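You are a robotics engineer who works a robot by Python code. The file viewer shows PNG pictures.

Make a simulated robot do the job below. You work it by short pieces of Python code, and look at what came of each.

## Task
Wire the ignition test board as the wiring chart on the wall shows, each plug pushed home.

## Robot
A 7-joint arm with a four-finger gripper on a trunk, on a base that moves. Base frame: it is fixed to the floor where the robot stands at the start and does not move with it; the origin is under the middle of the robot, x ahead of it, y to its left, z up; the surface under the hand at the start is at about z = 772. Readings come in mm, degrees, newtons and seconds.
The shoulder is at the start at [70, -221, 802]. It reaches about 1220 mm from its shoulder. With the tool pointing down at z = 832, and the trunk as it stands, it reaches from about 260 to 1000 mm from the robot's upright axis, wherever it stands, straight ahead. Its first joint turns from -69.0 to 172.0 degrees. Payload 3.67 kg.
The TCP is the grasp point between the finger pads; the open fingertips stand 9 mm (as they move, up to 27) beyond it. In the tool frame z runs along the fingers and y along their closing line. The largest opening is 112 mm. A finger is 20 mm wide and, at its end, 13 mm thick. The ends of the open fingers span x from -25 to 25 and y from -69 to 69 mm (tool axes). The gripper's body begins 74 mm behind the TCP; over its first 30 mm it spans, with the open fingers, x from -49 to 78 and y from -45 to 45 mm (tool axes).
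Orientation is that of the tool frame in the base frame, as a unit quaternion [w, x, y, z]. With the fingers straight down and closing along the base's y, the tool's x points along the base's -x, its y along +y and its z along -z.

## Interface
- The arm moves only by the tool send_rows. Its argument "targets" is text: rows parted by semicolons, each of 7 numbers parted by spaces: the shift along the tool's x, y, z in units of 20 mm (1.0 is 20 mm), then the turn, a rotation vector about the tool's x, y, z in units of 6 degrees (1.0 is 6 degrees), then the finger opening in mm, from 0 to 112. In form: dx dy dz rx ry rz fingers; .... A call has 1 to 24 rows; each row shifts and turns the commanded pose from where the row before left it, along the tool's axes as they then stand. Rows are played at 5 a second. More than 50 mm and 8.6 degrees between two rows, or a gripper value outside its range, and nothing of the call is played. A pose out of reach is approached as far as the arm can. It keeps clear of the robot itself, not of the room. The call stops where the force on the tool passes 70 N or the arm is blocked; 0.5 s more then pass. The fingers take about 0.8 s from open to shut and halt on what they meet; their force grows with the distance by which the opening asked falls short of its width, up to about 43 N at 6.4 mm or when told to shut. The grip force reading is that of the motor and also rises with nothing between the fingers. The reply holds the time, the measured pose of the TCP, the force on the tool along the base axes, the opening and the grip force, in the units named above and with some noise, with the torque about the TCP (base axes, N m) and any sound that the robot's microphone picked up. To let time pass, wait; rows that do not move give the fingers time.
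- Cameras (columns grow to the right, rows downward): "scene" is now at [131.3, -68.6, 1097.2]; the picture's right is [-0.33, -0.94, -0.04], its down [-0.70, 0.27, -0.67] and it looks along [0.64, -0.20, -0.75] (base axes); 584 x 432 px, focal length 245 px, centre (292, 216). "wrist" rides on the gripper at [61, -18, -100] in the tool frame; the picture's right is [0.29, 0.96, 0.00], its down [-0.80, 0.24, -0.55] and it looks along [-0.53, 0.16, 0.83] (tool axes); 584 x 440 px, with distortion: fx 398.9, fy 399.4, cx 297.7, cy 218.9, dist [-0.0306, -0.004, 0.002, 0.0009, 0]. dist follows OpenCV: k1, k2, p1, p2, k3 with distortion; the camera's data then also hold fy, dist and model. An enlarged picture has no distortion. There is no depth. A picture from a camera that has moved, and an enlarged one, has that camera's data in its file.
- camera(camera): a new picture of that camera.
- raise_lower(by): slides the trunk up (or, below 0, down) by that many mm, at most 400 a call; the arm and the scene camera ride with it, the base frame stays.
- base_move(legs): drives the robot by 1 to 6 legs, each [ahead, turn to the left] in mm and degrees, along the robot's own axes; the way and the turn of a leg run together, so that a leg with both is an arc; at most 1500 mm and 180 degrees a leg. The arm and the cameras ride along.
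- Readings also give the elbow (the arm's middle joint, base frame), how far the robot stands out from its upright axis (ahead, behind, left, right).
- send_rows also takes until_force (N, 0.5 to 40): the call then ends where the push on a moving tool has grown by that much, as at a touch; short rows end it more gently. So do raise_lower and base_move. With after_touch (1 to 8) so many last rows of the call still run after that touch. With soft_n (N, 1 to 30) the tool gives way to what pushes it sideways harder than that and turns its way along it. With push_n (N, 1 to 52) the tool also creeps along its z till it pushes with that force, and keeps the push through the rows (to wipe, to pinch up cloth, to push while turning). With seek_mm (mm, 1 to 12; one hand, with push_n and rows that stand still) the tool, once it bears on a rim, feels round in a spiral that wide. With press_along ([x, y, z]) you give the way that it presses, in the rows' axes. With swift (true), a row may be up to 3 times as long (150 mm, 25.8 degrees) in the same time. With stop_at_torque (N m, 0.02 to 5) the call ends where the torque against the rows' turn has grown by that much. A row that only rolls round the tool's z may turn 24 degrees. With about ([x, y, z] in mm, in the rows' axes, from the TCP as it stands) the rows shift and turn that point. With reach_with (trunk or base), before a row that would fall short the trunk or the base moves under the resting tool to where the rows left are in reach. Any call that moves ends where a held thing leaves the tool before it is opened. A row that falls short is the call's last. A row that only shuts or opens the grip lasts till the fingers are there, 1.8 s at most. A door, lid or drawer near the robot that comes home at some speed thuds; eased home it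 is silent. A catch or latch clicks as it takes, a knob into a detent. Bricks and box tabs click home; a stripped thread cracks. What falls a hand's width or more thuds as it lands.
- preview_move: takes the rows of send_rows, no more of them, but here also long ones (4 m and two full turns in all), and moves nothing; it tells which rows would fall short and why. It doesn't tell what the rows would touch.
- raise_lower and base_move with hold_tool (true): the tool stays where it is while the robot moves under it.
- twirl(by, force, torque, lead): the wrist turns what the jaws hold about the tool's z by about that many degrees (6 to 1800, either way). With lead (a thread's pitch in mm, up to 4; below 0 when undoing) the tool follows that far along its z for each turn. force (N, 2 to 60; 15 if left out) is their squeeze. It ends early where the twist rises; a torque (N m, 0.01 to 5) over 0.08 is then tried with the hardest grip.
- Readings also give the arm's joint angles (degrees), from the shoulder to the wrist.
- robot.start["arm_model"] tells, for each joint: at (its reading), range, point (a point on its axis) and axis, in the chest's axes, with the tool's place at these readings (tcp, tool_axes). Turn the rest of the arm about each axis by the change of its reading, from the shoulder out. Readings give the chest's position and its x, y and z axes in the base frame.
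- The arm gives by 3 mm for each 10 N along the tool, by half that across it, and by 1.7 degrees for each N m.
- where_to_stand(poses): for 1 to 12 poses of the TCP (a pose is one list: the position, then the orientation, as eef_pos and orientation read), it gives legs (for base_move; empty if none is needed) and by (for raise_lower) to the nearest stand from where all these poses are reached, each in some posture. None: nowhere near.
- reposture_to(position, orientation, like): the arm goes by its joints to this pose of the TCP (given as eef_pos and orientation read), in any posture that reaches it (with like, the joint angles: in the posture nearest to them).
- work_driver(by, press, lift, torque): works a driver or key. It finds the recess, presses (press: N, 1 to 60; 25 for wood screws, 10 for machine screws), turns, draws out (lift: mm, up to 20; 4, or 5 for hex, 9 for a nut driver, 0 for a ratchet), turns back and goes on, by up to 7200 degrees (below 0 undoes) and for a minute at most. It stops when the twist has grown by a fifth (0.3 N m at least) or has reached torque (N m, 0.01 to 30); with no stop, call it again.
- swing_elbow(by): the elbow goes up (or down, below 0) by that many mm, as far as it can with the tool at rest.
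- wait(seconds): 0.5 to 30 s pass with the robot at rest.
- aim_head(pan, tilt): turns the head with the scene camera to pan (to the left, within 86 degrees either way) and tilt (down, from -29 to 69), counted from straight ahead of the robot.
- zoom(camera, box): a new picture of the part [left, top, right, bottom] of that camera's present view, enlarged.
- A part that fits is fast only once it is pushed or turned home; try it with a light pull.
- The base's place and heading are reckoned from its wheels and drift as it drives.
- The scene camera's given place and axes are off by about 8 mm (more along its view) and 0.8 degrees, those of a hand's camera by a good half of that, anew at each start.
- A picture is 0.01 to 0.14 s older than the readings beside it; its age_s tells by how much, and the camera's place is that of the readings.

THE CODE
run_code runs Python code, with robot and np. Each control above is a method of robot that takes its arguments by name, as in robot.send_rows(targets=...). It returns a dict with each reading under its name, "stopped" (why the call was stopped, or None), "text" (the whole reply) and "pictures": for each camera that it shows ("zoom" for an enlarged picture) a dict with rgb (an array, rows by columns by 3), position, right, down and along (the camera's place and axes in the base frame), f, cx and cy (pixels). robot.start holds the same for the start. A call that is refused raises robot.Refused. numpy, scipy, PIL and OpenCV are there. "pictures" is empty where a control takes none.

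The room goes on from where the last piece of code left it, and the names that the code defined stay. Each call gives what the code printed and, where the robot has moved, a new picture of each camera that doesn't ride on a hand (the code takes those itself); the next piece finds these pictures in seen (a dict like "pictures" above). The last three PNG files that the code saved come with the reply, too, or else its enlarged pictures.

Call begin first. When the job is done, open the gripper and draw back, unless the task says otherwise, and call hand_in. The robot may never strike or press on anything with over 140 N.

Request:
begin()

```text
The code runs in /workdir/runs/start0.
time: 0.0
eef_pos: [618.6, -141.4, 1072.3]
orientation: [-0.001, -0.002, 1.0, 0.001]
ft_force: [-1.0, -0.5, 0.6]
torque: [0.0, -0.04, -0.06]
grip_width: 112.0
finger_force: 0.1
joint angles: [169.0, 14.1, 31.0, 92.2, -19.5, -86.7, 30.6]
elbow: [197.6, -329.6, 1296.5]
trunk travel left (down, up): [-250.0, 590.0]
robot x, y, heading: [0.1, 2.6, 0.2]
stands out: [672.0, 280.0, 301.0, 468.0]
chest position: [1.1, -28.6, 805.6]
chest axes: [[1.0, 0.0001, 0.0], [-0.0001, 0.9993, 0.0372], [0.0, -0.0372, 0.9993]]
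head pan, tilt: [-19.3, 47.6]
at 0 s; pictures: scene
```

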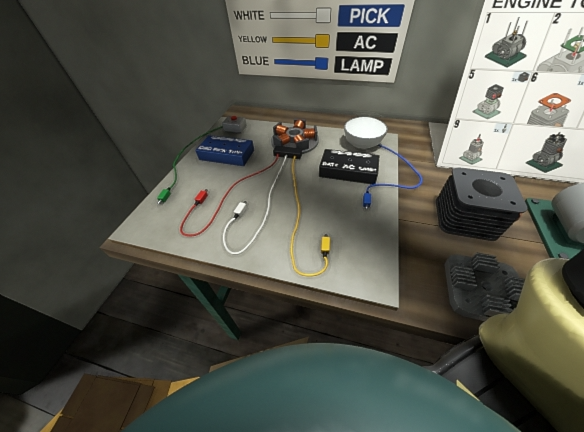

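```python
from PIL import Image
print(robot.start.keys())
print(robot.start['arm_model'])
r=robot.zoom(camera='scene',box=[180,100,400,220])
Image.fromarray(r['pictures']['zoom']['rgb']).save('a.png')
r=robot.camera(camera='wrist')
Image.fromarray(r['pictures']['wrist']['rgb']).save('b.png')
print({k:v for k,v in r['pictures']['wrist'].items() if k!='rgb'})
r=robot.aim_head(pan=-19,tilt=20)
print(r['text'])
```

```text
dict_keys(['stopped', 'text', 'time', 'eef_pos', 'orientation', 'ft_force', 'torque', 'grip_width', 'finger_force', 'joint angles', 'elbow', 'trunk travel left (down, up)', 'robot x, y, heading', 'stands out', 'chest position', 'chest axes', 'head pan, tilt', 'pictures', 'arm_model'])
{'at': [168.95, 14.13, 31.02, 92.16, -19.47, -86.7, 30.64], 'range': [[-66.0, 170.0], [-23.0, 147.0], [-147.0, 147.0], [2.0, 144.0], [-164.0, 164.0], [-115.0, 115.0], [-172.0, 172.0]], 'point': [[70.0, -106.4, 0.2], [70.0, -191.7, 3.4], [99.0, -224.2, 153.1], [198.3, -281.9, 500.5], [338.0, -211.2, 520.8], [617.9, -46.3, 489.7], [617.8, -50.3, 434.8]], 'axis': [[0.0, -0.9993, 0.0372], [0.9815, -0.0071, -0.1915], [0.1858, -0.2086, 0.9602], [-0.4657, 0.8418, 0.273], [0.8576, 0.5054, -0.0954], [0.5119, -0.8568, 0.0616], [-0.0012, -0.0725, -0.9974]], 'slides': [False, False, False, False, False, False, False], 'tcp': [617.6, -62.3, 268.8], 'tool_axes': [[-1.0, -0.0025, 0.0014], [-0.0026, 0.9974, -0.0725], [-0.0012, -0.0725, -0.9974]]}
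{'position': array([ 557.6, -160.7, 1173. ]), 'right': array([-0.2916,  0.9565,  0.0029]), 'down': array([0.7976, 0.2415, 0.5527]), 'along': array([ 0.528 ,  0.1635, -0.8333]), 'f': 398.9, 'cx': 297.7, 'cy': 218.9, 'fy': 399.4, 'dist': array([-0.0306, -0.004 ,  0.002 ,  0.0009,  0.    ]), 'model': 'radial', 'age_s': 0.016}
time: 1.3
eef_pos: [616.9, -140.4, 1071.1]
orientation: [-0.001, -0.002, 1.0, 0.001]
ft_force: [0.9, 0.2, 0.2]
torque: [-0.02, 0.04, -0.03]
grip_width: 112.0
finger_force: 0.2
joint angles: [169.0, 14.1, 31.1, 92.4, -19.4, -86.5, 30.7]
elbow: [199.3, -331.2, 1297.4]
trunk travel left (down, up): [-250.0, 590.0]
robot x, y, heading: [0.1, 2.6, 0.2]
stands out: [671.0, 280.0, 301.0, 468.0]
chest position: [1.1, -28.6, 805.6]
chest axes: [[1.0, 0.0001, 0.0], [-0.0001, 0.9993, 0.0372], [0.0, -0.0372, 0.9993]]
head pan, tilt: [-18.9, 20.1]
at 1 s; pictures: scene, a.png, b.png
```

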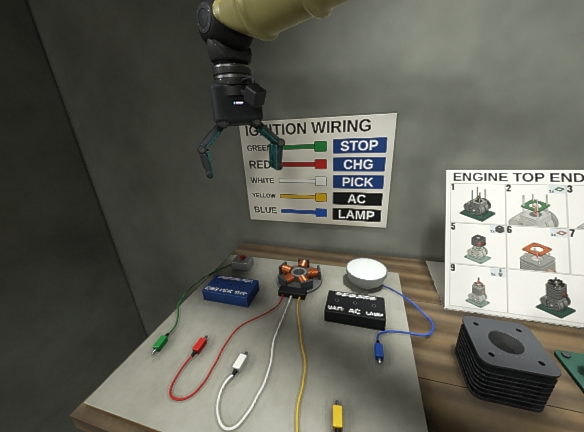

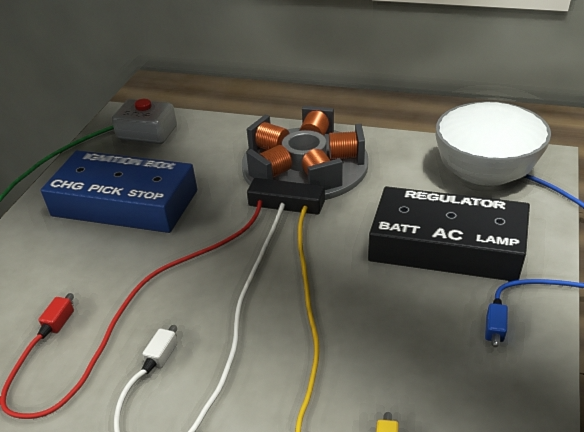

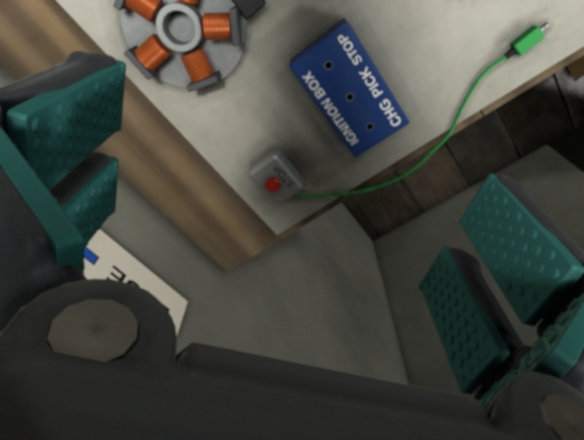

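```python
import cv2
from scipy.spatial.transform import Rotation as Rot
def sv(p,name): Image.fromarray(p['rgb']).save(name)
r=robot.zoom(camera='scene',box=[230,100,410,235]); sv(r['pictures']['zoom'],'a.png')
r=robot.aim_head(pan=-19,tilt=47)
r=robot.camera(camera='scene'); S0=r['pictures']['scene']
print({k:v for k,v in S0.items() if k!='rgb'})
r=robot.zoom(camera='scene',box=[150,170,260,250]); sv(r['pictures']['zoom'],'b.png'); Z1=r['pictures']['zoom']
print({k:v for k,v in Z1.items() if k!='rgb'})
r=robot.zoom(camera='scene',box=[290,180,400,265]); sv(r['pictures']['zoom'],'c.png'); Z2=r['pictures']['zoom']
print({k:v for k,v in Z2.items() if k!='rgb'})
```

```text
{'position': array([ 132. ,  -68.3, 1098.2]), 'right': array([-0.3243, -0.9453, -0.0352]), 'down': array([-0.6911,  0.2622, -0.6736]), 'along': array([ 0.646 , -0.1941, -0.7383]), 'f': 244.9, 'cx': 292.0, 'cy': 216.0, 'age_s': 0.021}
{'position': array([ 132. ,  -68.3, 1098.2]), 'right': array([-0.3243, -0.9453, -0.0352]), 'down': array([-0.6911,  0.2622, -0.6736]), 'along': array([ 0.646 , -0.1941, -0.7383]), 'f': 1300.0, 'cx': 753.9, 'cy': 247.9, 'age_s': 0.021}
{'position': array([ 132. ,  -68.3, 1098.2]), 'right': array([-0.3243, -0.9453, -0.0352]), 'down': array([-0.6911,  0.2622, -0.6736]), 'along': array([ 0.646 , -0.1941, -0.7383]), 'f': 1244.5, 'cx': 22.6, 'cy': 183.0, 'age_s': 0.021}
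at 3 s; pictures: scene, a.png, b.png, c.png
```

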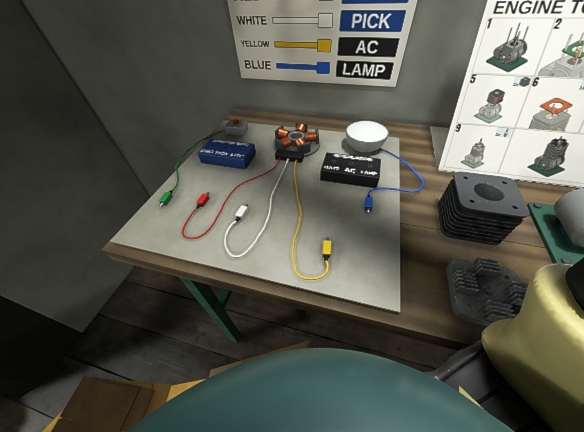

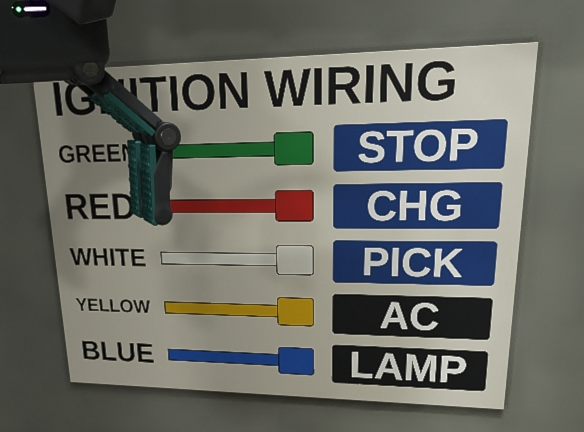

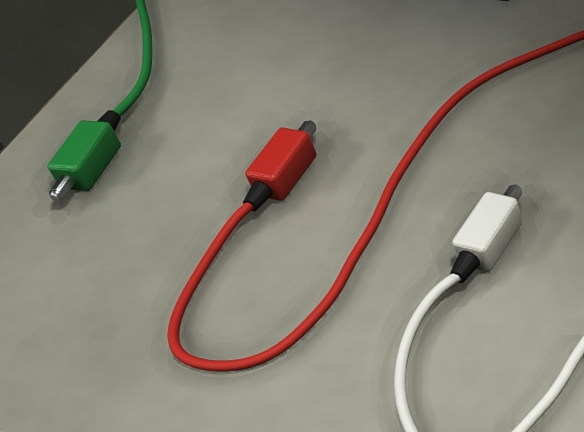

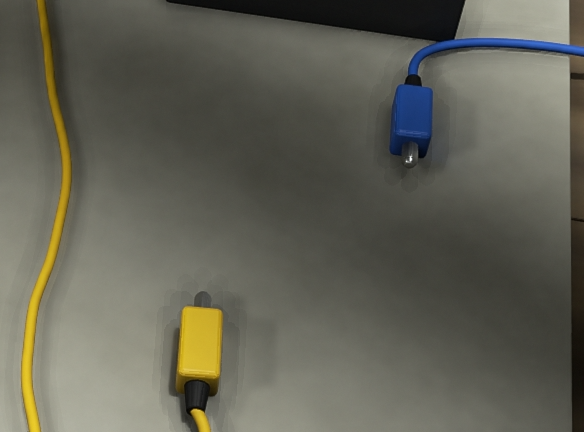

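```python
np.set_printoptions(precision=2,suppress=True,linewidth=150)
def ray(p,u,v):
    if 'dist' in p and p['dist'] is not None:
        K=np.array([[p['f'],0,p['cx']],[0,p.get('fy',p['f']),p['cy']],[0,0,1]])
        x,y=cv2.undistortPoints(np.array([[[u,v]]],float),K,np.array(p['dist'],float))[0,0]
    else:
        x=(u-p['cx'])/p['f']; y=(v-p['cy'])/p.get('fy',p['f'])
    d=np.array(p['right'])*x+np.array(p['down'])*y+np.array(p['along'])
    return np.array(p['position'],float),d/np.linalg.norm(d)
def onz(p,u,v,z):
    o,d=ray(p,u,v); return o+d*(z-o[2])/d[2]
def proj(p,X):
    X=np.atleast_2d(X).astype(float)-p['position']
    c=np.stack([X@p['right'],X@p['down'],X@p['along']],1)
    K=np.array([[p['f'],0,p['cx']],[0,p.get('fy',p['f']),p['cy']],[0,0,1]])
    uv,_=cv2.projectPoints(c,np.zeros(3),np.zeros(3),K,np.array(p.get('dist',np.zeros(5)),float))
    return uv[:,0]
def tri(obs):
    A=np.zeros((3,3));b=np.zeros(3);L=[]
    for p,u,v in obs:
        o,d=ray(p,u,v);M=np.eye(3)-np.outer(d,d);A+=M;b+=M@o;L.append((o,M))
    X=np.linalg.solve(A,b)
    return X,np.array([np.linalg.norm(M@(X-o)) for o,M in L])
for n,p,a,b in [('green',Z1,(55,198),(108,120)),('red',Z1,(310,125),(258,195)),('white',Z1,(515,189),(465,265)),('blue',Z2,(410,162),(414,80)),('yellow',Z2,(203,295),(197,398))]:
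    A=onz(p,*a,780);B=onz(p,*b,780);print(n,A,B,np.linalg.norm(A-B),np.degrees(np.arctan2(*(A-B)[1::-1])))
for n,u,v,z in [('ign',228,147,800),('reg',351,163,800),('stop',236,122,800),('lamp',367,130,820),('stator',297,135,800),('FL',108,244,772),('FR',400,311,772),('BR',399,134,772),('BL',226,120,772),('chartBL',241,78,900),('cyl',488,190,860)]:
    print(n,onz(S0,u,v,z))
print(r['text'])
```

```text
green [520.56  71.2  780.  ] [557.43  53.13 780.  ] 41.06394995223082 153.88446800388297
red [526.78 -18.41 780.  ] [495.99   2.79 780.  ] 37.38379175170447 -34.54396745548458
white [466.35 -82.94 780.  ] [437.13 -59.94 780.  ] 37.182435853343044 -38.20777041832812
blue [ 372.07 -280.8   780.  ] [ 407.8  -303.69  780.  ] 42.43280444685721 147.36650336217312
yellow [ 344.44 -190.01  780.  ] [ 310.11 -172.42  780.  ] 38.57412835390811 -27.128715654322626
ign [643.71 -79.88 800.  ]
reg [ 487.97 -305.76  800.  ]
stop [ 754.96 -117.98  800.  ]
lamp [ 560.46 -380.77  820.  ]
stator [ 633.38 -241.67  800.  ]
FL [467.2  157.52 772.  ]
FR [ 207.48 -231.95  772.  ]
BR [ 586.41 -497.5   772.  ]
BL [836.88 -97.87 772.  ]
chartBL [ 754.11 -150.08  900.  ]
cyl [ 289.61 -403.68  860.  ]
5.08 times; it has an f, cx and cy of its own
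at 3 s; pictures: none, as the robot has not moved
```

```python
ST={'r':r,'g':112.}
def q2R(q): return Rot.from_quat([q[1],q[2],q[3],q[0]]).as_matrix()
def R2q(R):
    q=Rot.from_matrix(R).as_quat(); return [float(q[3]),float(q[0]),float(q[1]),float(q[2])]
def upd(r):
    if 'eef_pos' in r: ST['r']=r
    return r
def pose():
    r=ST['r']; return np.array(r['eef_pos'],float),q2R(r['orientation'])
def brief(r=None):
    r=r or ST['r']
    print('t',r['time'],'pos',r['eef_pos'],'q',r['orientation'],'F',r['ft_force'],'T',r['torque'],'w',r['grip_width'],'ff',r['finger_force'],'stop',r['stopped'])
    print('   J',r['joint angles'],'elbow',r['elbow'])
def rows_between(P0,R0,P1,R1,g,step=30,astep=7,n=None):
    rv=Rot.from_matrix(R0.T@R1).as_rotvec()
    if n is None: n=int(max(1,np.ceil(np.linalg.norm(P1-P0)/step),np.ceil(np.degrees(np.linalg.norm(rv))/astep)))
    rows=[]
    for i in range(n):
        Ri=R0@Rot.from_rotvec(rv*i/n).as_matrix()
        d=Ri.T@(P1-P0)/n/20
        rows.append(list(d)+list(np.degrees(rv)/n/6)+[g])
    return rows
def fmt(rows): return '; '.join(' '.join('%.4f'%x for x in r) for r in rows)
def send(rows,**kw):
    r=upd(robot.send_rows(targets=fmt(rows),**kw)); ST['g']=rows[-1][6]; return r
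def grip(g,n=1): return send([[0,0,0,0,0,0,g]]*n)
def cam(c,name=None):
    r=robot.camera(camera=c); p=r['pictures'][c]; upd(r)
    p['pose']=pose()
    if name: sv(p,name)
    return p
def zoom(c,box,name=None):
    r=robot.zoom(camera=c,box=[int(round(x)) for x in box]); p=r['pictures']['zoom']; upd(r)
    p['pose']=pose()
    if name: sv(p,name)
    return p
r=upd(robot.aim_head(pan=-10,tilt=5))
r=grip(14,3); print(r['text'])
S1=cam('scene')
uv=proj(S1,pose()[0])[0];print(uv)
z=zoom('scene',[uv[0]-70,uv[1]-80,uv[0]+70,uv[1]+25],'a.png')
W1=cam('wrist','b.png')
print(r.keys())
```

```text
time: 6.2
eef_pos: [617.1, -138.7, 1069.5]
orientation: [-0.003, -0.004, 1.0, -0.001]
ft_force: [-0.3, 0.2, -0.4]
mean force: [-0.14, 0.17, -0.03]
torque: [0.01, -0.04, 0.04]
grip_width: 13.7
finger_force: 0.0
joint angles: [168.9, 13.9, 31.1, 92.3, -19.4, -86.7, 30.6]
elbow: [199.0, -325.8, 1294.4]
joints allow a turn about the tool's z of: [140.0, -230.0]
trunk travel left (down, up): [-250.0, 590.0]
robot x, y, heading: [0.1, 2.6, 0.2]
stands out: [672.0, 280.0, 301.0, 466.0]
chest position: [1.1, -28.5, 805.6]
chest axes: [[1.0, 0.0002, 0.0], [-0.0002, 0.9993, 0.0371], [0.0001, -0.0371, 0.9993]]
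head pan, tilt: [-9.9, 5.0]
[292.31 244.99]
dict_keys(['stopped', 'text', 'time', 'eef_pos', 'orientation', 'ft_force', 'mean force', 'torque', 'grip_width', 'finger_force', 'joint angles', 'elbow', "joints allow a turn about the tool's z of", 'trunk travel left (down, up)', 'robot x, y, heading', 'stands out', 'chest position', 'chest axes', 'head pan, tilt', 'pictures'])
at 6 s; pictures: scene, a.png, b.png
```

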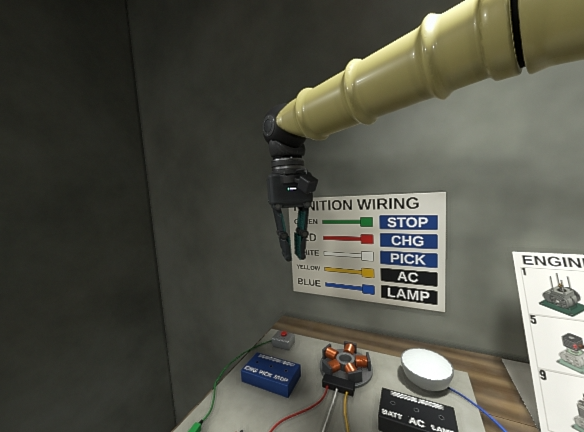

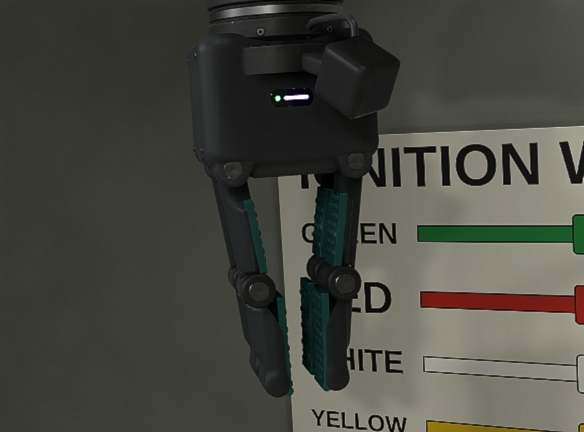

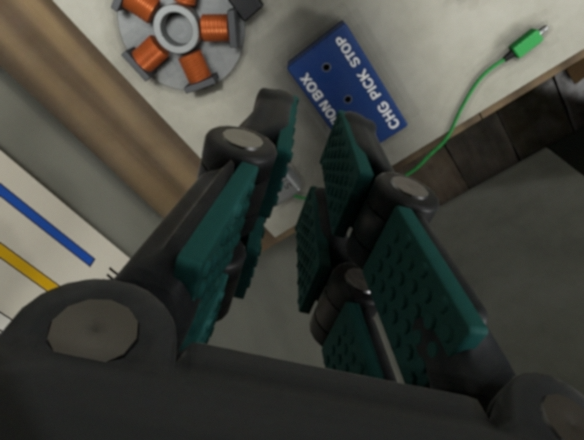

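```python
def goto(P1,R1=None,g=None,step=30,astep=7,hold=0,**kw):
    P0,R0=pose()
    if R1 is None: R1=R0
    if g is None: g=ST['g']
    rows=rows_between(P0,R0,np.array(P1,float),R1,g,step,astep)+[[0,0,0,0,0,0,g]]*hold
    for i in range(0,len(rows),24):
        r=send(rows[i:i+24],**kw)
        if r['stopped']: print('STOPPED',r['text']); break
    return r
def Rz(a): return Rot.from_euler('z',a,degrees=True).as_matrix()
def Ry(a): return Rot.from_euler('y',a,degrees=True).as_matrix()
def Rx(a): return Rot.from_euler('x',a,degrees=True).as_matrix()
RD=np.diag([-1.,1,-1])
def err(P1,R1):
    P,R=pose(); return P-P1, np.degrees(Rot.from_matrix(R@R1.T).as_rotvec())
P1=np.array([520,-120,1070.]);R1=Rz(-95)@RD
r=goto(P1,R1);brief();print(err(P1,R1))
S2=cam('scene')
uv=proj(S2,pose()[0])[0];print(uv)
Zs=zoom('scene',[uv[0]-80,uv[1]-95,uv[0]+80,uv[1]+25],'a.png')
W2=cam('wrist','b.png')
```

```text
t 9.4 pos [520.2, -120.5, 1070.4] q [0.0, 0.74, 0.673, 0.005] F [0.2, -0.2, 0.1] T [0.01, -0.01, 0.02] w 13.7 ff 0.0 stop None
   J [169.1, 25.5, 47.2, 103.2, -26.6, -89.6, 143.4] elbow [183.6, -421.2, 1267.0]
(array([ 0.2, -0.5,  0.4]), array([ 0.39, -0.42, -0.43]))
[291.49 258.09]
at 9 s; pictures: scene, a.png, b.png
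```

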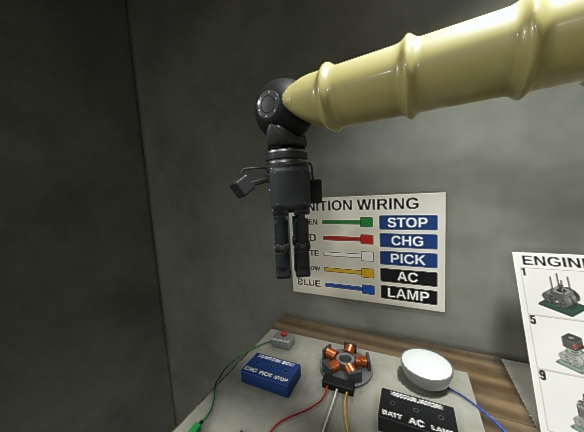

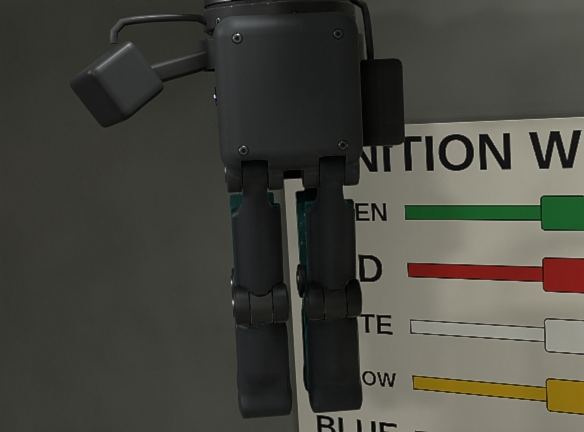

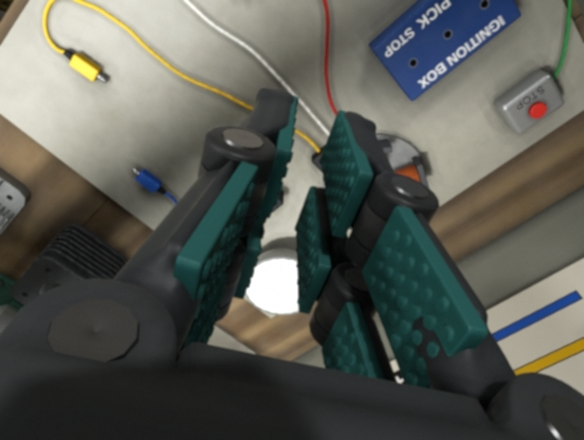

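```python
# nominal camera mount
P_,R_=W2['pose']
def mount(p):
    P,R=p['pose']; return R.T@(p['position']-P), R.T@np.stack([p['right'],p['down'],p['along']],1)
ms=[mount(W1),mount(W2)]
for m in ms: print(m[0],m[1].ravel())
CT=np.mean([m[0] for m in ms],0); CR=Rot.from_matrix(np.array([m[1] for m in ms])).mean().as_matrix()
def lookpose(X,R,dist,u=300,v=120):
    d=np.array([(u-297.7)/398.9,(v-218.9)/399.4,1]);d/=np.linalg.norm(d)
    return np.array(X,float)-R@(CR@d*dist+CT)
def prev(P1,R1):
    P0,R0=pose(); rows=rows_between(P0,R0,np.array(P1,float),R1,ST['g'],n=1)
    return robot.preview_move(targets=fmt(rows))['text']
IGN=np.array([643,-80,800.]);REG=np.array([488,-306,800.])
V={}
R1=Rz(-95)@RD;P1=lookpose(IGN,R1,230);print(P1,prev(P1,R1))
r=goto(P1,R1,g=112,hold=2);brief()
V['i1']=cam('wrist','a.png')
R1=Rz(-20)@RD;P1=lookpose(IGN,R1,230);print(P1,prev(P1,R1))
r=goto(P1,R1,g=112,hold=2);brief()
V['i2']=cam('wrist','b.png')
R1=Rz(60)@RD;P1=lookpose(IGN,R1,230);print(P1,prev(P1,R1))
r=goto(P1,R1,g=112,hold=2);brief()
V['i3']=cam('wrist','c.png')
r=upd(robot.aim_head(pan=-19,tilt=38))
```

```text
[ 61.66 -19.81 -99.49] [ 0.29 -0.8  -0.53  0.96  0.24  0.16  0.   -0.56  0.83]
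[ 61.08 -19.73 -99.99] [ 0.29 -0.8  -0.53  0.96  0.24  0.16  0.   -0.55  0.83]
[640.53 -67.09 916.77] every row is in reach
t 11.4 pos [640.5, -67.2, 916.3] q [-0.002, 0.735, 0.678, -0.001] F [-0.4, -0.2, -0.5] T [0.03, 0.02, 0.01] w 112.2 ff 0.1 stop None
   J [149.9, 21.9, 50.4, 101.5, -38.5, -78.6, 147.7] elbow [333.7, -387.5, 1214.3]
[629.89 -79.04 916.77] every row is in reach
t 14.1 pos [629.1, -78.4, 917.3] q [0.0, 0.176, 0.984, -0.001] F [-0.4, 0.4, -0.7] T [0.0, 0.01, -0.01] w 112.2 ff 0.0 stop None
   J [140.2, 29.6, 65.0, 103.5, -49.0, -87.1, 82.6] elbow [381.6, -448.9, 1150.7]
[639.78 -92.75 916.77] every row is in reach
STOPPED time: 18.4
eef_pos: [631.7, -88.1, 917.5]
orientation: [0.003, -0.464, 0.886, -0.006]
ft_force: [0.1, 0.7, 0.7]
mean force: [0.38, -0.28, 0.23]
torque: [0.0, 0.01, 0.0]
grip_width: 112.2
finger_force: 0.0
joint angles: [130.9, 33.2, 77.1, 103.7, -56.3, -94.7, 12.1]
elbow: [419.1, -478.2, 1089.5]
joints allow a turn about the tool's z of: [210.0, -190.0]
the upper arm leant on something, up to 78 N
trunk travel left (down, up): [-249.0, 591.0]
robot x, y, heading: [0.0, 2.7, 0.2]
stands out: [708.0, 280.0, 301.0, 598.0]
chest position: [-2.4, -27.9, 805.2]
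chest axes: [[1.0, -0.0001, 0.0012], [0.0, 0.9994, 0.0356], [-0.0012, -0.0356, 0.9994]]
head pan, tilt: [-9.9, 5.0]
hardest press of base, trunk or arm so far: 78 N
stops so far: 1
stopped in row 14: the arm was blocked (upper arm on something outside); the commanded pose is now the measured one
t 18.4 pos [631.7, -88.1, 917.5] q [0.003, -0.464, 0.886, -0.006] F [0.1, 0.7, 0.7] T [0.0, 0.01, 0.0] w 112.2 ff 0.0 stop stopped in row 14: the arm was blocked (upper arm on something outside); the commanded pose is now the measured one
   J [130.9, 33.2, 77.1, 103.7, -56.3, -94.7, 12.1] elbow [419.1, -478.2, 1089.5]
at 20 s; hardest press of base, trunk or arm so far: 78 N; pictures: scene, a.png, b.png, c.png
```

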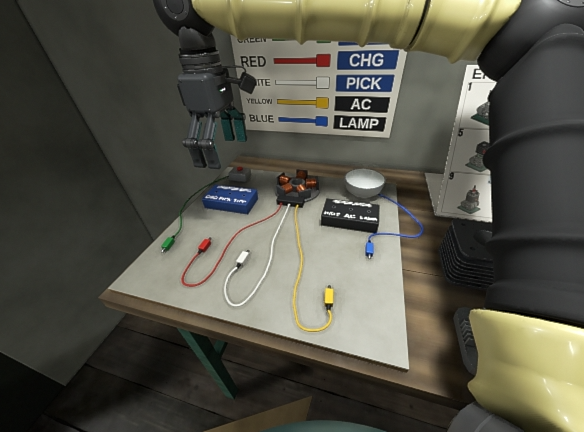

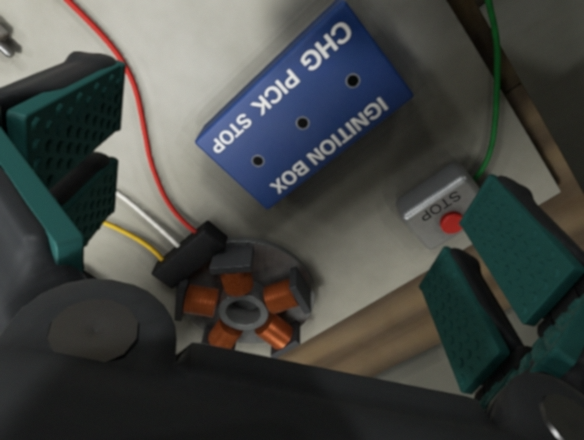

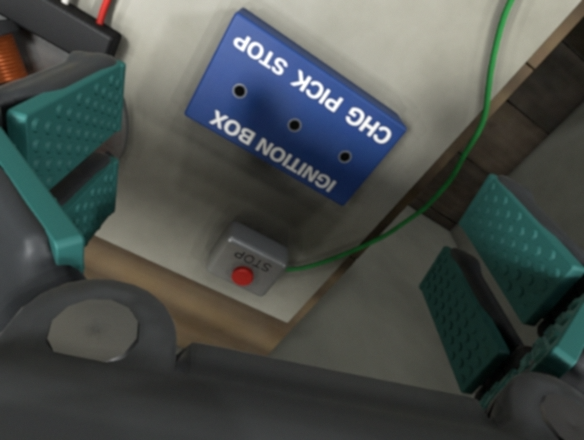

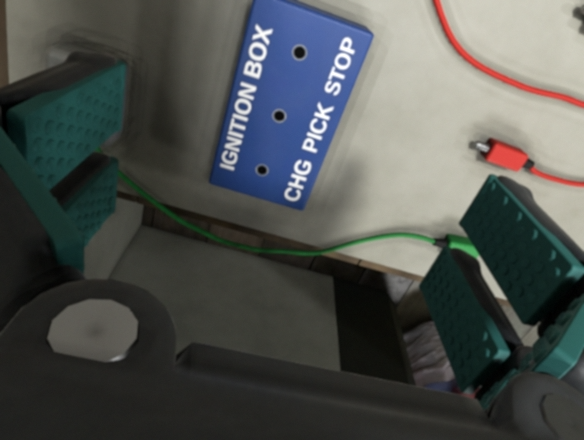

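```python
r=upd(robot.raise_lower(by=250)); print(r['text'])
r=upd(robot.aim_head(pan=-45,tilt=50))
S3=cam('scene','a.png')
print(robot.start['pictures']['scene'].keys())
```

```text
time: 23.3
eef_pos: [633.4, -89.4, 1164.0]
orientation: [0.003, -0.463, 0.886, -0.006]
ft_force: [0.5, 0.5, 0.2]
torque: [0.01, 0.01, 0.0]
grip_width: 112.2
finger_force: 0.0
joint angles: [130.5, 32.3, 77.7, 103.3, -56.3, -94.7, 12.8]
elbow: [427.8, -466.6, 1344.4]
the upper arm leant on something, up to 16 N
trunk travel left (down, up): [-499.0, 341.0]
robot x, y, heading: [0.1, 2.7, 0.2]
stands out: [709.0, 280.0, 301.0, 602.0]
chest position: [0.7, -39.9, 1053.7]
chest axes: [[1.0, 0.0002, -0.0003], [-0.0002, 0.9993, 0.0376], [0.0003, -0.0376, 0.9993]]
head pan, tilt: [-19.0, 38.1]
hardest press of base, trunk or arm so far: 78 N
stops so far: 1
dict_keys(['position', 'right', 'down', 'along', 'f', 'cx', 'cy', 'age_s', 'rgb'])
at 25 s; hardest press of base, trunk or arm so far: 78 N; pictures: scene, a.png
```

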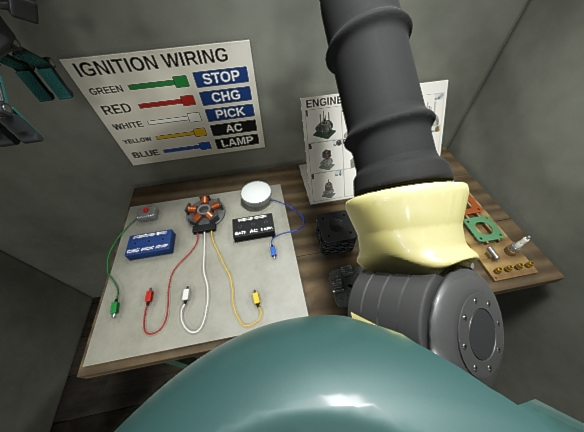

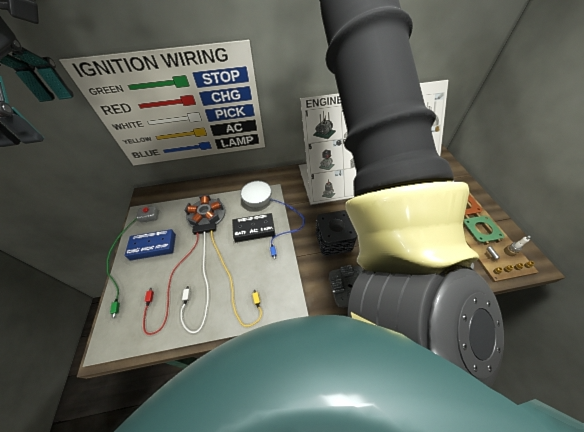

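```python
Za=zoom('scene',[280,150,420,320],'a.png')
im=Image.fromarray(S0['rgb']).crop((420,110,584,340)).resize((164*3,230*3),Image.LANCZOS);im.save('b.png')
U=np.array([np.cos(np.radians(-34)),np.sin(np.radians(-34)),0]);Vv=np.array([-U[1],U[0],0])
def uvz(X): return np.array([X@U,X@Vv,X[2]])
for n,a,b in [('cardBL',(438,168),(310,204)),('chartBL',(241,78),(133,165)),('chartBR',(398,85),(265,146)),('boardBR',(399,134),(280,184)),('boardFL',(108,244),(83,367)),('stop',(236,121),(146,210)),('lamp',(367,130),(256,191))]:
    X,e=tri([(S0,*a),(S3,*b)]);print(n,X,uvz(X),e)
```

```text
cardBL [ 433.29 -486.32  774.63] [ 631.16 -160.88  774.63] [2.12 2.12]
chartBL [ 892.47 -170.41  855.45] [835.18 357.79 855.45] [2.15 2.15]
chartBR [ 653.05 -510.88  864.13] [827.08 -58.36 864.13] [0.01 0.01]
boardBR [ 547.33 -466.31  797.22] [714.52 -80.53 797.22] [4.21 4.21]
boardFL [466.79 154.44 773.37] [300.62 389.06 773.37] [2.33 2.33]
stop [ 735.69 -118.95  811.26] [676.43 312.78 811.26] [2.02 2.02]
lamp [ 557.93 -382.3   820.03] [676.33  -4.95 820.03] [2.77 2.77]
at 25 s; hardest press of base, trunk or arm so far: 78 N; pictures: a.png, b.png
```

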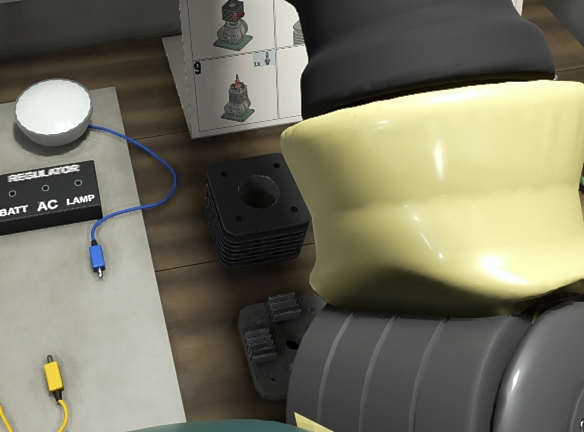

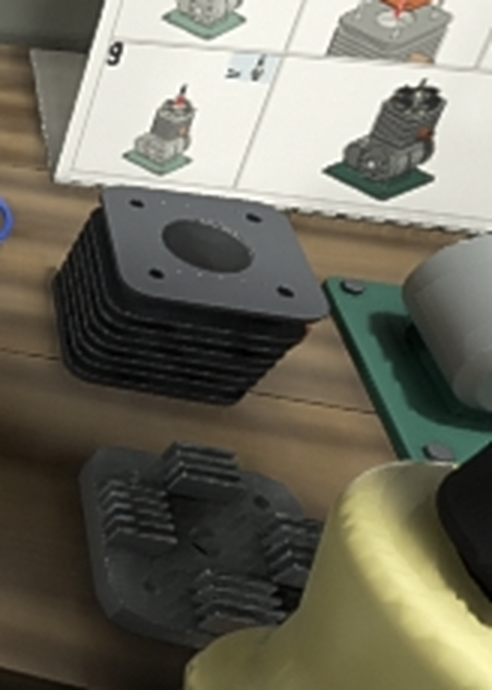

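```python
c=lambda u,v:(420+u/3,110+v/3)
for n,a,b in [('bore',c(207,246),(258,191)),('h1',c(136,203),(221,175)),('h2',c(254,218),(277,166)),('h3',c(156,274),(238,219)),('h4',c(286,292),(294,210)),('headhole',c(205,546),(294,344)),('cardBL',c(54,181),(193,139))]:
    X,e=tri([(S0,*a),(Za,*b)]);print(n,X,uvz(X),e)
AM=robot.start['arm_model']
J0=np.array(AM['at']);JR=np.array(AM['range']);JP=np.array(AM['point']);JA=np.array(AM['axis']);JA/=np.linalg.norm(JA,axis=1)[:,None]
def fk(J,cp=None,ca=None):
    if cp is None: cp=np.array(ST['r']['chest position']);ca=np.array(ST['r']['chest axes'])
    R=ca.T.copy();t=cp.copy();pts=[];ax=[]
    for i in range(7):
        pts.append(R@JP[i]+t);ax.append(R@JA[i])
        Ri=Rot.from_rotvec(JA[i]*np.radians(J[i]-J0[i])).as_matrix()
        t=t+R@(JP[i]-Ri@JP[i]);R=R@Ri
    return R@np.array(AM['tcp'])+t,R@np.array(AM['tool_axes']).T,np.array(pts),np.array(ax)
P,R,pts,ax=fk(np.array(ST['r']['joint angles']));print(P,pose()[0]);print(R,pose()[1]);print(pts, ST['r']['elbow'])
```

```text
bore [ 303.21 -443.1   830.52] [ 499.15 -197.79  830.52] [1.79 1.79]
h1 [ 340.51 -429.84  835.37] [ 522.66 -165.94  835.37] [1.11 1.11]
h2 [ 308.99 -480.13  832.99] [ 524.65 -225.26  832.99] [2.5 2.5]
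h3 [ 295.87 -402.62  830.98] [ 470.43 -168.34  830.98] [1.89 1.89]
h4 [ 263.29 -448.35  832.04] [ 468.99 -224.47  832.04] [2.26 2.26]
headhole [ 189.83 -369.67  760.49] [ 364.1  -200.32  760.49] [1.54 1.54]
cardBL [ 434.38 -492.05  765.93] [ 635.27 -165.02  765.93] [2.59 2.59]
[ 632.75  -56.18 1163.83] [ 632.7  -88.7 1165.9]
[[-0.57 -0.82  0.01]
 [-0.82  0.57 -0.04]
 [ 0.03 -0.03 -1.  ]] [[-0.57 -0.82  0.01]
 [-0.82  0.57 -0.01]
 [ 0.   -0.01 -1.  ]]
[[  70.52 -146.12 1050.  ]
 [  70.55 -231.48 1050.  ]
 [ 170.81 -314.78 1135.54]
 [ 424.42 -479.11 1341.82]
 [ 509.05 -348.83 1369.93]
 [ 630.81  -46.42 1385.08]
 [ 631.29  -48.88 1330.09]] [421.1, -470.8, 1343.1]
at 25 s; hardest press of base, trunk or arm so far: 78 N; pictures: none, as the robot has not moved
```

```python
from scipy.optimize import least_squares
LOG=[]
def upd(r):
    if 'eef_pos' in r: ST['r']=r; LOG.append({k:v for k,v in r.items() if k!='pictures'})
    return r
c0=(np.array([1.1,-28.6,805.6]),np.array([[1.0, 0.0001, 0.0], [-0.0001, 0.9993, 0.0372], [0.0, -0.0372, 0.9993]]))
D=[([169.0,14.1,31.0,92.2,-19.5,-86.7,30.6],[618.6,-141.4,1072.3],[-0.001,-0.002,1.0,0.001],c0),
([169.1,25.5,47.2,103.2,-26.6,-89.6,143.4],[520.2,-120.5,1070.4],[0.0,0.74,0.673,0.005],c0),
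([149.9,21.9,50.4,101.5,-38.5,-78.6,147.7],[640.5,-67.2,916.3],[-0.002,0.735,0.678,-0.001],c0),
([140.2,29.6,65.0,103.5,-49.0,-87.1,82.6],[629.1,-78.4,917.3],[0.0,0.176,0.984,-0.001],c0),
([130.5,32.3,77.7,103.3,-56.3,-94.7,12.8],[633.4,-89.4,1164.0],[0.003,-0.463,0.886,-0.006],(np.array([0.7,-39.9,1053.7]),c0[1]))]
for J,P,q,c in D:
    Pf,Rf,_,_=fk(np.array(J),*c); print(np.array(P)-Pf,np.degrees(Rot.from_matrix(q2R(q)@Rf.T).as_rotvec()))
def sockets(p,guess,rad=9):
    g=cv2.cvtColor(p['rgb'],cv2.COLOR_RGB2GRAY).astype(float);out=[]
    return out
obs={'CHG':[('i1',353,80),('i2',345,157),('i3',262,170)],'PICK':[('i1',303,123),('i2',294,125),('i3',279,116)],'STOP':[('i1',258,161),('i2',239,91),('i3',300,52)]}
for k,o in obs.items():
    X,e=tri([(V[n],u,v) for n,u,v in o]);print(k,X,uvz(X),e)
```

```text
[  0.2  -40.55   0.36] [2.22 0.07 0.03]
[ -0.62 -40.84   1.54] [ 2.1  -0.11 -0.07]
[ -1.16 -34.81   2.91] [ 2.19 -0.09  0.08]
[ -1.6  -34.01   2.89] [ 2.08 -0.01  0.03]
[  0.32 -33.45   0.22] [ 2.   -0.06  0.01]
CHG [665.61 -53.89 802.51] [581.96 327.53 802.51] [0.43 0.78 0.44]
PICK [644.85 -82.2  802.48] [580.57 292.45 802.48] [0.51 0.78 0.38]
STOP [ 623.94 -110.32  802.49] [578.96 257.45 802.49] [0.54 0.74 0.22]
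at 25 s; hardest press of base, trunk or arm so far: 78 N; pictures: none, as the robot has not moved
```

```python
RL=Rx(2.12)
def fk(J,cp=None,ca=None):
    if cp is None: cp=np.array(ST['r']['chest position']);ca=np.array(ST['r']['chest axes'])
    R=ca.T@RL;t=cp+ca.T@(RL@np.array([0,0,805.])-np.array([0,0,805.]));pts=[];ax=[]
    for i in range(7):
        pts.append(R@JP[i]+t);ax.append(R@JA[i])
        Ri=cv2.Rodrigues(JA[i]*np.radians(J[i]-J0[i]))[0]
        t=t+R@(JP[i]-Ri@JP[i]);R=R@Ri
    return R@np.array(AM['tcp'])+t,R@np.array(AM['tool_axes']).T,np.array(pts),np.array(ax)
for J,P,q,c in D:
    Pf,Rf,_,_=fk(np.array(J),*c); print(np.array(P)-Pf,np.degrees(Rot.from_matrix(q2R(q)@Rf.T).as_rotvec()))
upd(robot.aim_head(pan=85,tilt=45));Sl=cam('scene','a.png')
upd(robot.aim_head(pan=-85,tilt=45));Sr=cam('scene','b.png')
upd(robot.aim_head(pan=25,tilt=55));Sf=cam('scene','c.png')
```

```text
[ 0.19 -1.01  4.87] [0.1  0.07 0.03]
[-0.63 -1.4   5.27] [-0.02 -0.11 -0.07]
[-1.16 -1.09  4.78] [ 0.07 -0.09  0.08]
[-1.6  -0.26  5.21] [-0.04 -0.01  0.02]
[0.32 0.35 2.55] [-0.12 -0.06  0.01]
at 32 s; hardest press of base, trunk or arm so far: 78 N; pictures: scene, a.png, b.png, c.png
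```

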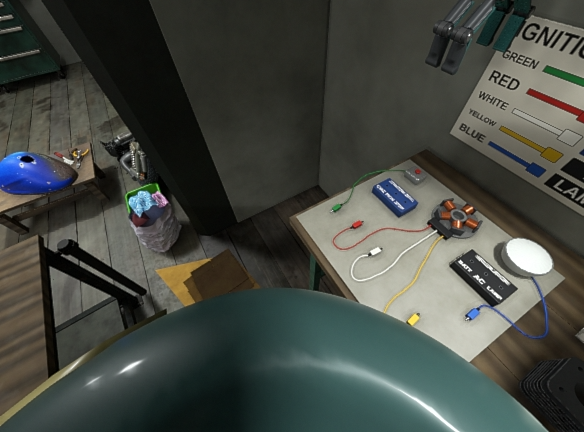

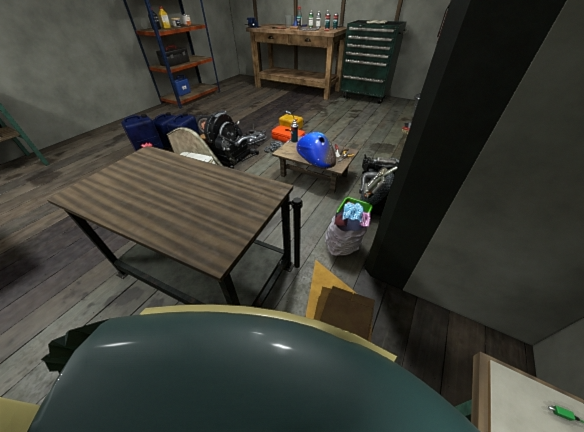

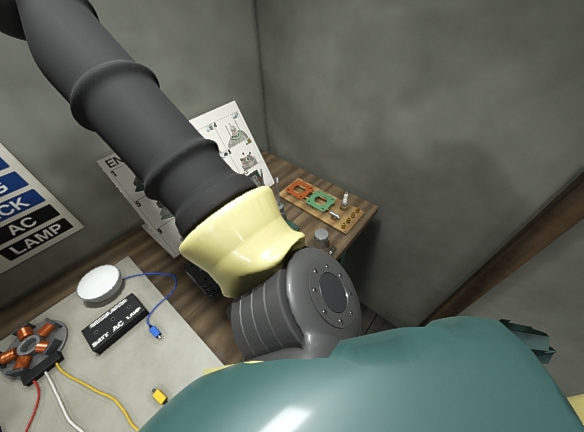

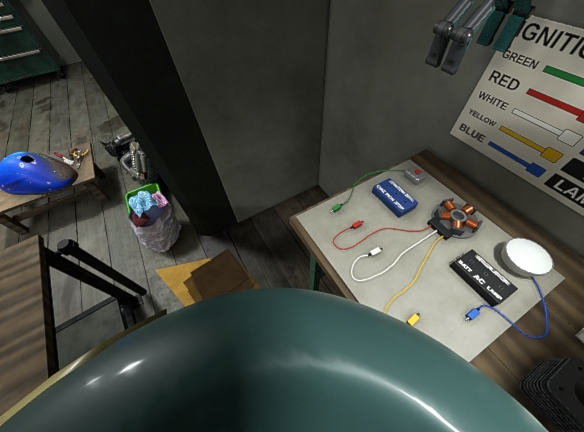

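```python
for n,u,v,z in [('t1',221,279,750),('t2',293,187,750),('t3',48,197,750),('t4',147,147,750),('leg',121,276,0),('leg2',288,268,0),('card',316,261,0),('card2',375,301,0),('card3',306,318,0),('pillar',366,270,0),('wall',533,345,0)]:
    X=onz(Sl,u,v,z);print(n,X,uvz(X))
for n,u,v,z in [('wallR',425,320,0),('tabR',379,207,765)]:
    X=onz(Sr,u,v,z);print(n,X,uvz(X))
def ik(P,R,Jinit,cp,ca,w=0.02):
    def f(J):
        Pf,Rf,_,_=fk(J,cp,ca)
        return np.r_[Pf-P,np.degrees(cv2.Rodrigues(Rf@R.T)[0].ravel())*5,(J-Jinit)*w]
    s=least_squares(f,np.clip(Jinit,JR[:,0]+1,JR[:,1]-1),bounds=(JR[:,0],JR[:,1]),max_nfev=60)
    return s.x,np.linalg.norm(s.fun[:6])
def B(u,v,z): return U*u+Vv*v+np.array([0,0,z])
def tool(az,el):
    # z points along azimuth az, el degrees below the level; +x (camera) on top
    return Rz(az)@Ry(el-90)@np.diag([-1.,1,-1])@Rz(180) 
print(tool(0,25))
```

```text
t1 [-111.21  444.28  750.  ] [-340.64  306.14  750.  ]
t2 [132.35 865.14 750.  ] [-374.06  791.25  750.  ]
t3 [-845.01  887.88  750.  ] [-1197.04   263.56   750.  ]
t4 [-597.35 1287.94  750.  ] [-1215.43   733.72   750.  ]
leg [-967.45 1029.      0.  ] [-1377.46   312.09     0.  ]
leg2 [110.36 994.     0.  ] [-464.34  885.78    0.  ]
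card [ 303.92 1033.7     0.  ] [-326.08 1026.93    0.  ]
card2 [604.92 714.93   0.  ] [101.72 930.97   0.  ]
card3 [185.64 649.91   0.  ] [-209.52  642.61    0.  ]
pillar [619.1  932.41   0.  ] [  -8.14 1119.19    0.  ]
wall [1335.82  405.03    0.  ] [ 880.95 1082.77    0.  ]
wallR [-606.29 -683.6     0.  ] [-120.37 -905.76    0.  ]
tabR [-178.9 -740.6  765. ] [ 265.83 -714.03  765.  ]
[[ 0.42  0.    0.91]
 [ 0.   -1.    0.  ]
 [ 0.91  0.   -0.42]]
at 32 s; hardest press of base, trunk or arm so far: 78 N; pictures: none, as the robot has not moved
```

```python
def clear_pts(pts):
    out=[]
    for a,b,rad,nm in [(pts[1],pts[2],90,'sh'),(pts[2],pts[3],68,'upper'),(pts[3],pts[5],55,'fore')]:
        best=(1e9,'')
        for t in np.linspace(0,1,8):
            u,v,z=uvz(a+(b-a)*t)
            def box(lo,hi): 
                p=np.array([u,v,z]);return np.linalg.norm(np.maximum(0,np.maximum(np.array(lo)-p,p-np.array(hi))))
            for d,o in [(820-u,'wall'),(box([625,-520,770],[830,-150,1100]),'card'),(box([280,-730,700],[830,410,775]),'table'),(box([300,-730,700],[830,-130,900]),'parts'),(box([540,-60,700],[830,370,830]),'boardthings')]:
                if d-rad<best[0]: best=(round(d-rad),nm+'-'+o)
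        out.append(best)
    return min(out)
def clearance(): return clear_pts(fk(np.array(ST['r']['joint angles']))[2])
def go(P1,R1=None,g=None,step=30,astep=6,hold=2,chunk=6,minc=45,**kw):
    P1=np.array(P1,float)
    if R1 is None: R1=pose()[1]
    if g is None: g=ST['g']
    for it in range(30):
        P0,R0=pose()
        rows=rows_between(P0,R0,P1,R1,g,step,astep)
        last=len(rows)<=chunk
        r=send(rows[:chunk]+([[0,0,0,0,0,0,g]]*hold if last else []),**kw)
        if r['stopped'] or 'leant' in r['text']: print('STOPPED',r['text']); raise RuntimeError('stopped')
        if 'short' in r['text']: print(r['text']); raise RuntimeError('short')
        c=clearance()
        if c[0]<minc: brief(); raise RuntimeError('clearance %s'%(c,))
        if last: return r
print(clearance())
upd(robot.aim_head(pan=-15,tilt=55))
r=upd(robot.swing_elbow(by=120));brief();print(clearance())
R1=Rz(-20)@RD;P1=lookpose(REG,R1,240);print(P1,prev(P1,R1))
go((P1+pose()[0])/2+[0,0,30],R1);brief();print(clearance())
go(P1,R1);brief();print(clearance())
V['r1']=cam('wrist','a.png')
```

```text
(81, 'sh-parts')
t 35.3 pos [632.2, -87.2, 1165.8] q [0.001, -0.463, 0.886, -0.004] F [-0.6, -0.9, 0.0] T [0.02, -0.04, 0.02] w 112.2 ff 0.0 stop None
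   J [148.8, 24.9, 53.1, 103.4, -41.8, -80.0, 0.2] elbow [339.9, -412.0, 1455.5]
(84, 'sh-parts')
[ 471.52 -304.89  926.18] every row is in reach
t 40.4 pos [552.7, -195.7, 1075.9] q [0.003, 0.175, 0.985, -0.002] F [0.3, 0.3, 0.4] T [0.0, 0.04, 0.02] w 112.2 ff 0.0 stop None
   J [158.6, 34.5, 39.2, 122.4, -45.2, -70.1, 73.9] elbow [257.8, -492.9, 1454.7]
(83, 'sh-parts')
t 44.4 pos [470.4, -304.5, 926.2] q [0.0, 0.176, 0.984, -0.002] F [-0.6, -0.2, -0.2] T [-0.03, 0.03, 0.02] w 112.2 ff 0.0 stop None
   J [153.5, 57.5, 33.5, 139.6, -69.5, -72.5, 83.0] elbow [227.0, -650.2, 1303.3]
(50, 'fore-card')
at 44 s; hardest press of base, trunk or arm so far: 78 N; pictures: scene, a.png
```

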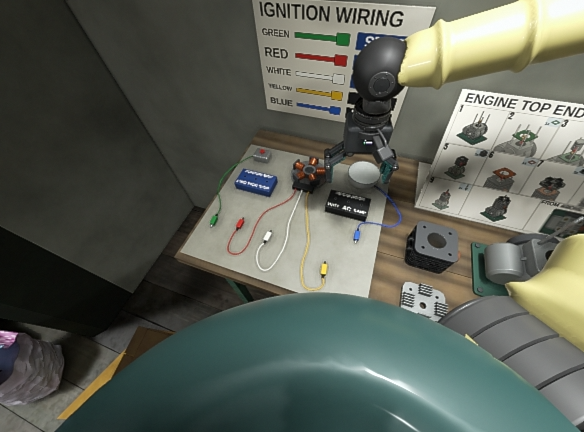

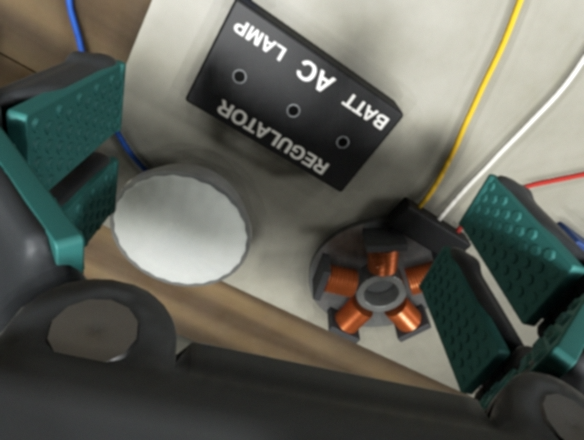

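```python
go([500,-200,1120],Rz(-20)@RD);brief();print(clearance())
def draw(p,pts,name,col=(255,0,0),base=None):
    im=p['rgb'].copy() if base is None else base
    for X in pts:
        if (np.array(X)-p['position'])@p['along']<=0: continue
        u,v=proj(p,X)[0]
        if abs(u)<5000 and abs(v)<5000: cv2.circle(im,(int(round(u)),int(round(v))),2,col,-1)
    Image.fromarray(im).save(name);return im
grid=[[x,y,z] for x in (-300,-450,-600) for y in (-300,0,300) for z in (0,)]
upd(robot.aim_head(pan=86,tilt=68));Sl2=cam('scene');draw(Sl2,grid,'a.png')
upd(robot.aim_head(pan=-86,tilt=68));Sr2=cam('scene');draw(Sr2,grid,'b.png')
```

```text
t 47.2 pos [499.2, -200.9, 1120.6] q [0.001, 0.174, 0.985, 0.002] F [0.1, -0.9, 0.6] T [-0.02, -0.02, 0.0] w 112.2 ff 0.2 stop None
   J [155.3, 44.2, 53.4, 125.6, -47.4, -81.9, 82.6] elbow [251.4, -565.2, 1401.9]
(83, 'sh-parts')
at 52 s; hardest press of base, trunk or arm so far: 78 N; pictures: scene, a.png, b.png
```

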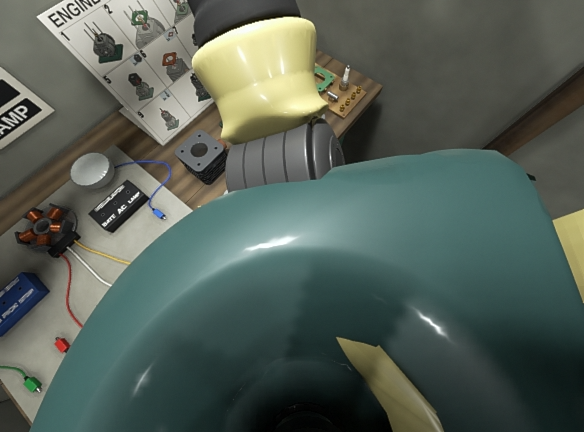

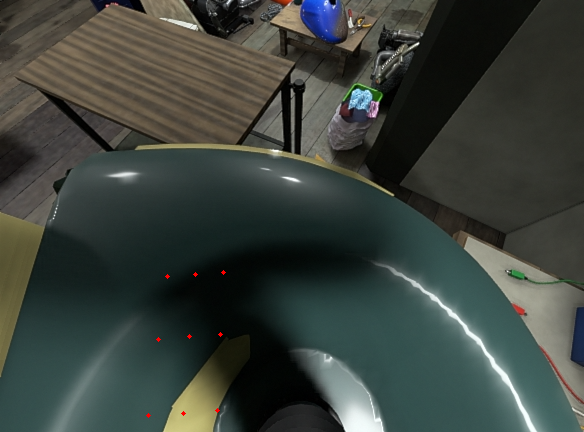

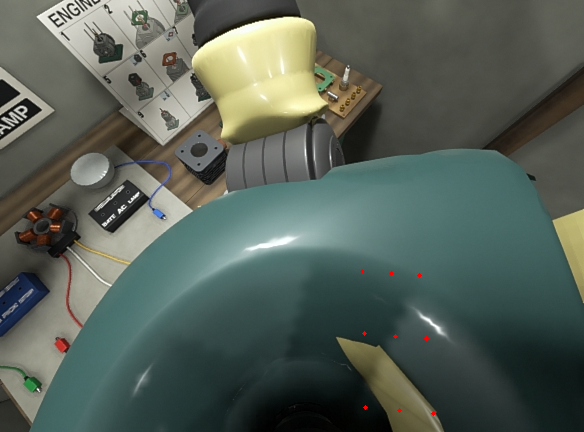

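```python
upd(robot.aim_head(pan=10,tilt=25))
go([520,100,1150],Rz(70)@RD,astep=8);brief();print(clearance())
R1=Rz(170)@RD;P1=[400,330,1150];print(prev(P1,R1))
go(P1,R1,astep=8);brief();print(clearance())
Wb=cam('wrist');draw(Wb,grid,'a.png');
```

```text
t 58.0 pos [521.5, 101.1, 1151.5] q [0.001, -0.574, 0.819, -0.001] F [0.1, 0.4, 0.4] T [0.01, 0.01, 0.02] w 112.2 ff 0.0 stop None
   J [134.5, 15.0, 79.5, 105.7, -48.2, -84.3, 13.4] elbow [440.9, -319.0, 1404.5]
(83, 'sh-parts')
every row is in reach
t 63.0 pos [400.4, 329.9, 1152.0] q [-0.001, 0.996, -0.089, -0.004] F [-0.1, 0.5, -0.3] T [0.01, -0.01, -0.02] w 112.2 ff 0.0 stop None
   J [122.0, -10.3, 99.1, 91.5, -57.5, -93.3, -65.0] elbow [494.0, -89.8, 1324.1]
(82, 'sh-parts')
at 63 s; hardest press of base, trunk or arm so far: 78 N; pictures: scene, a.png
```

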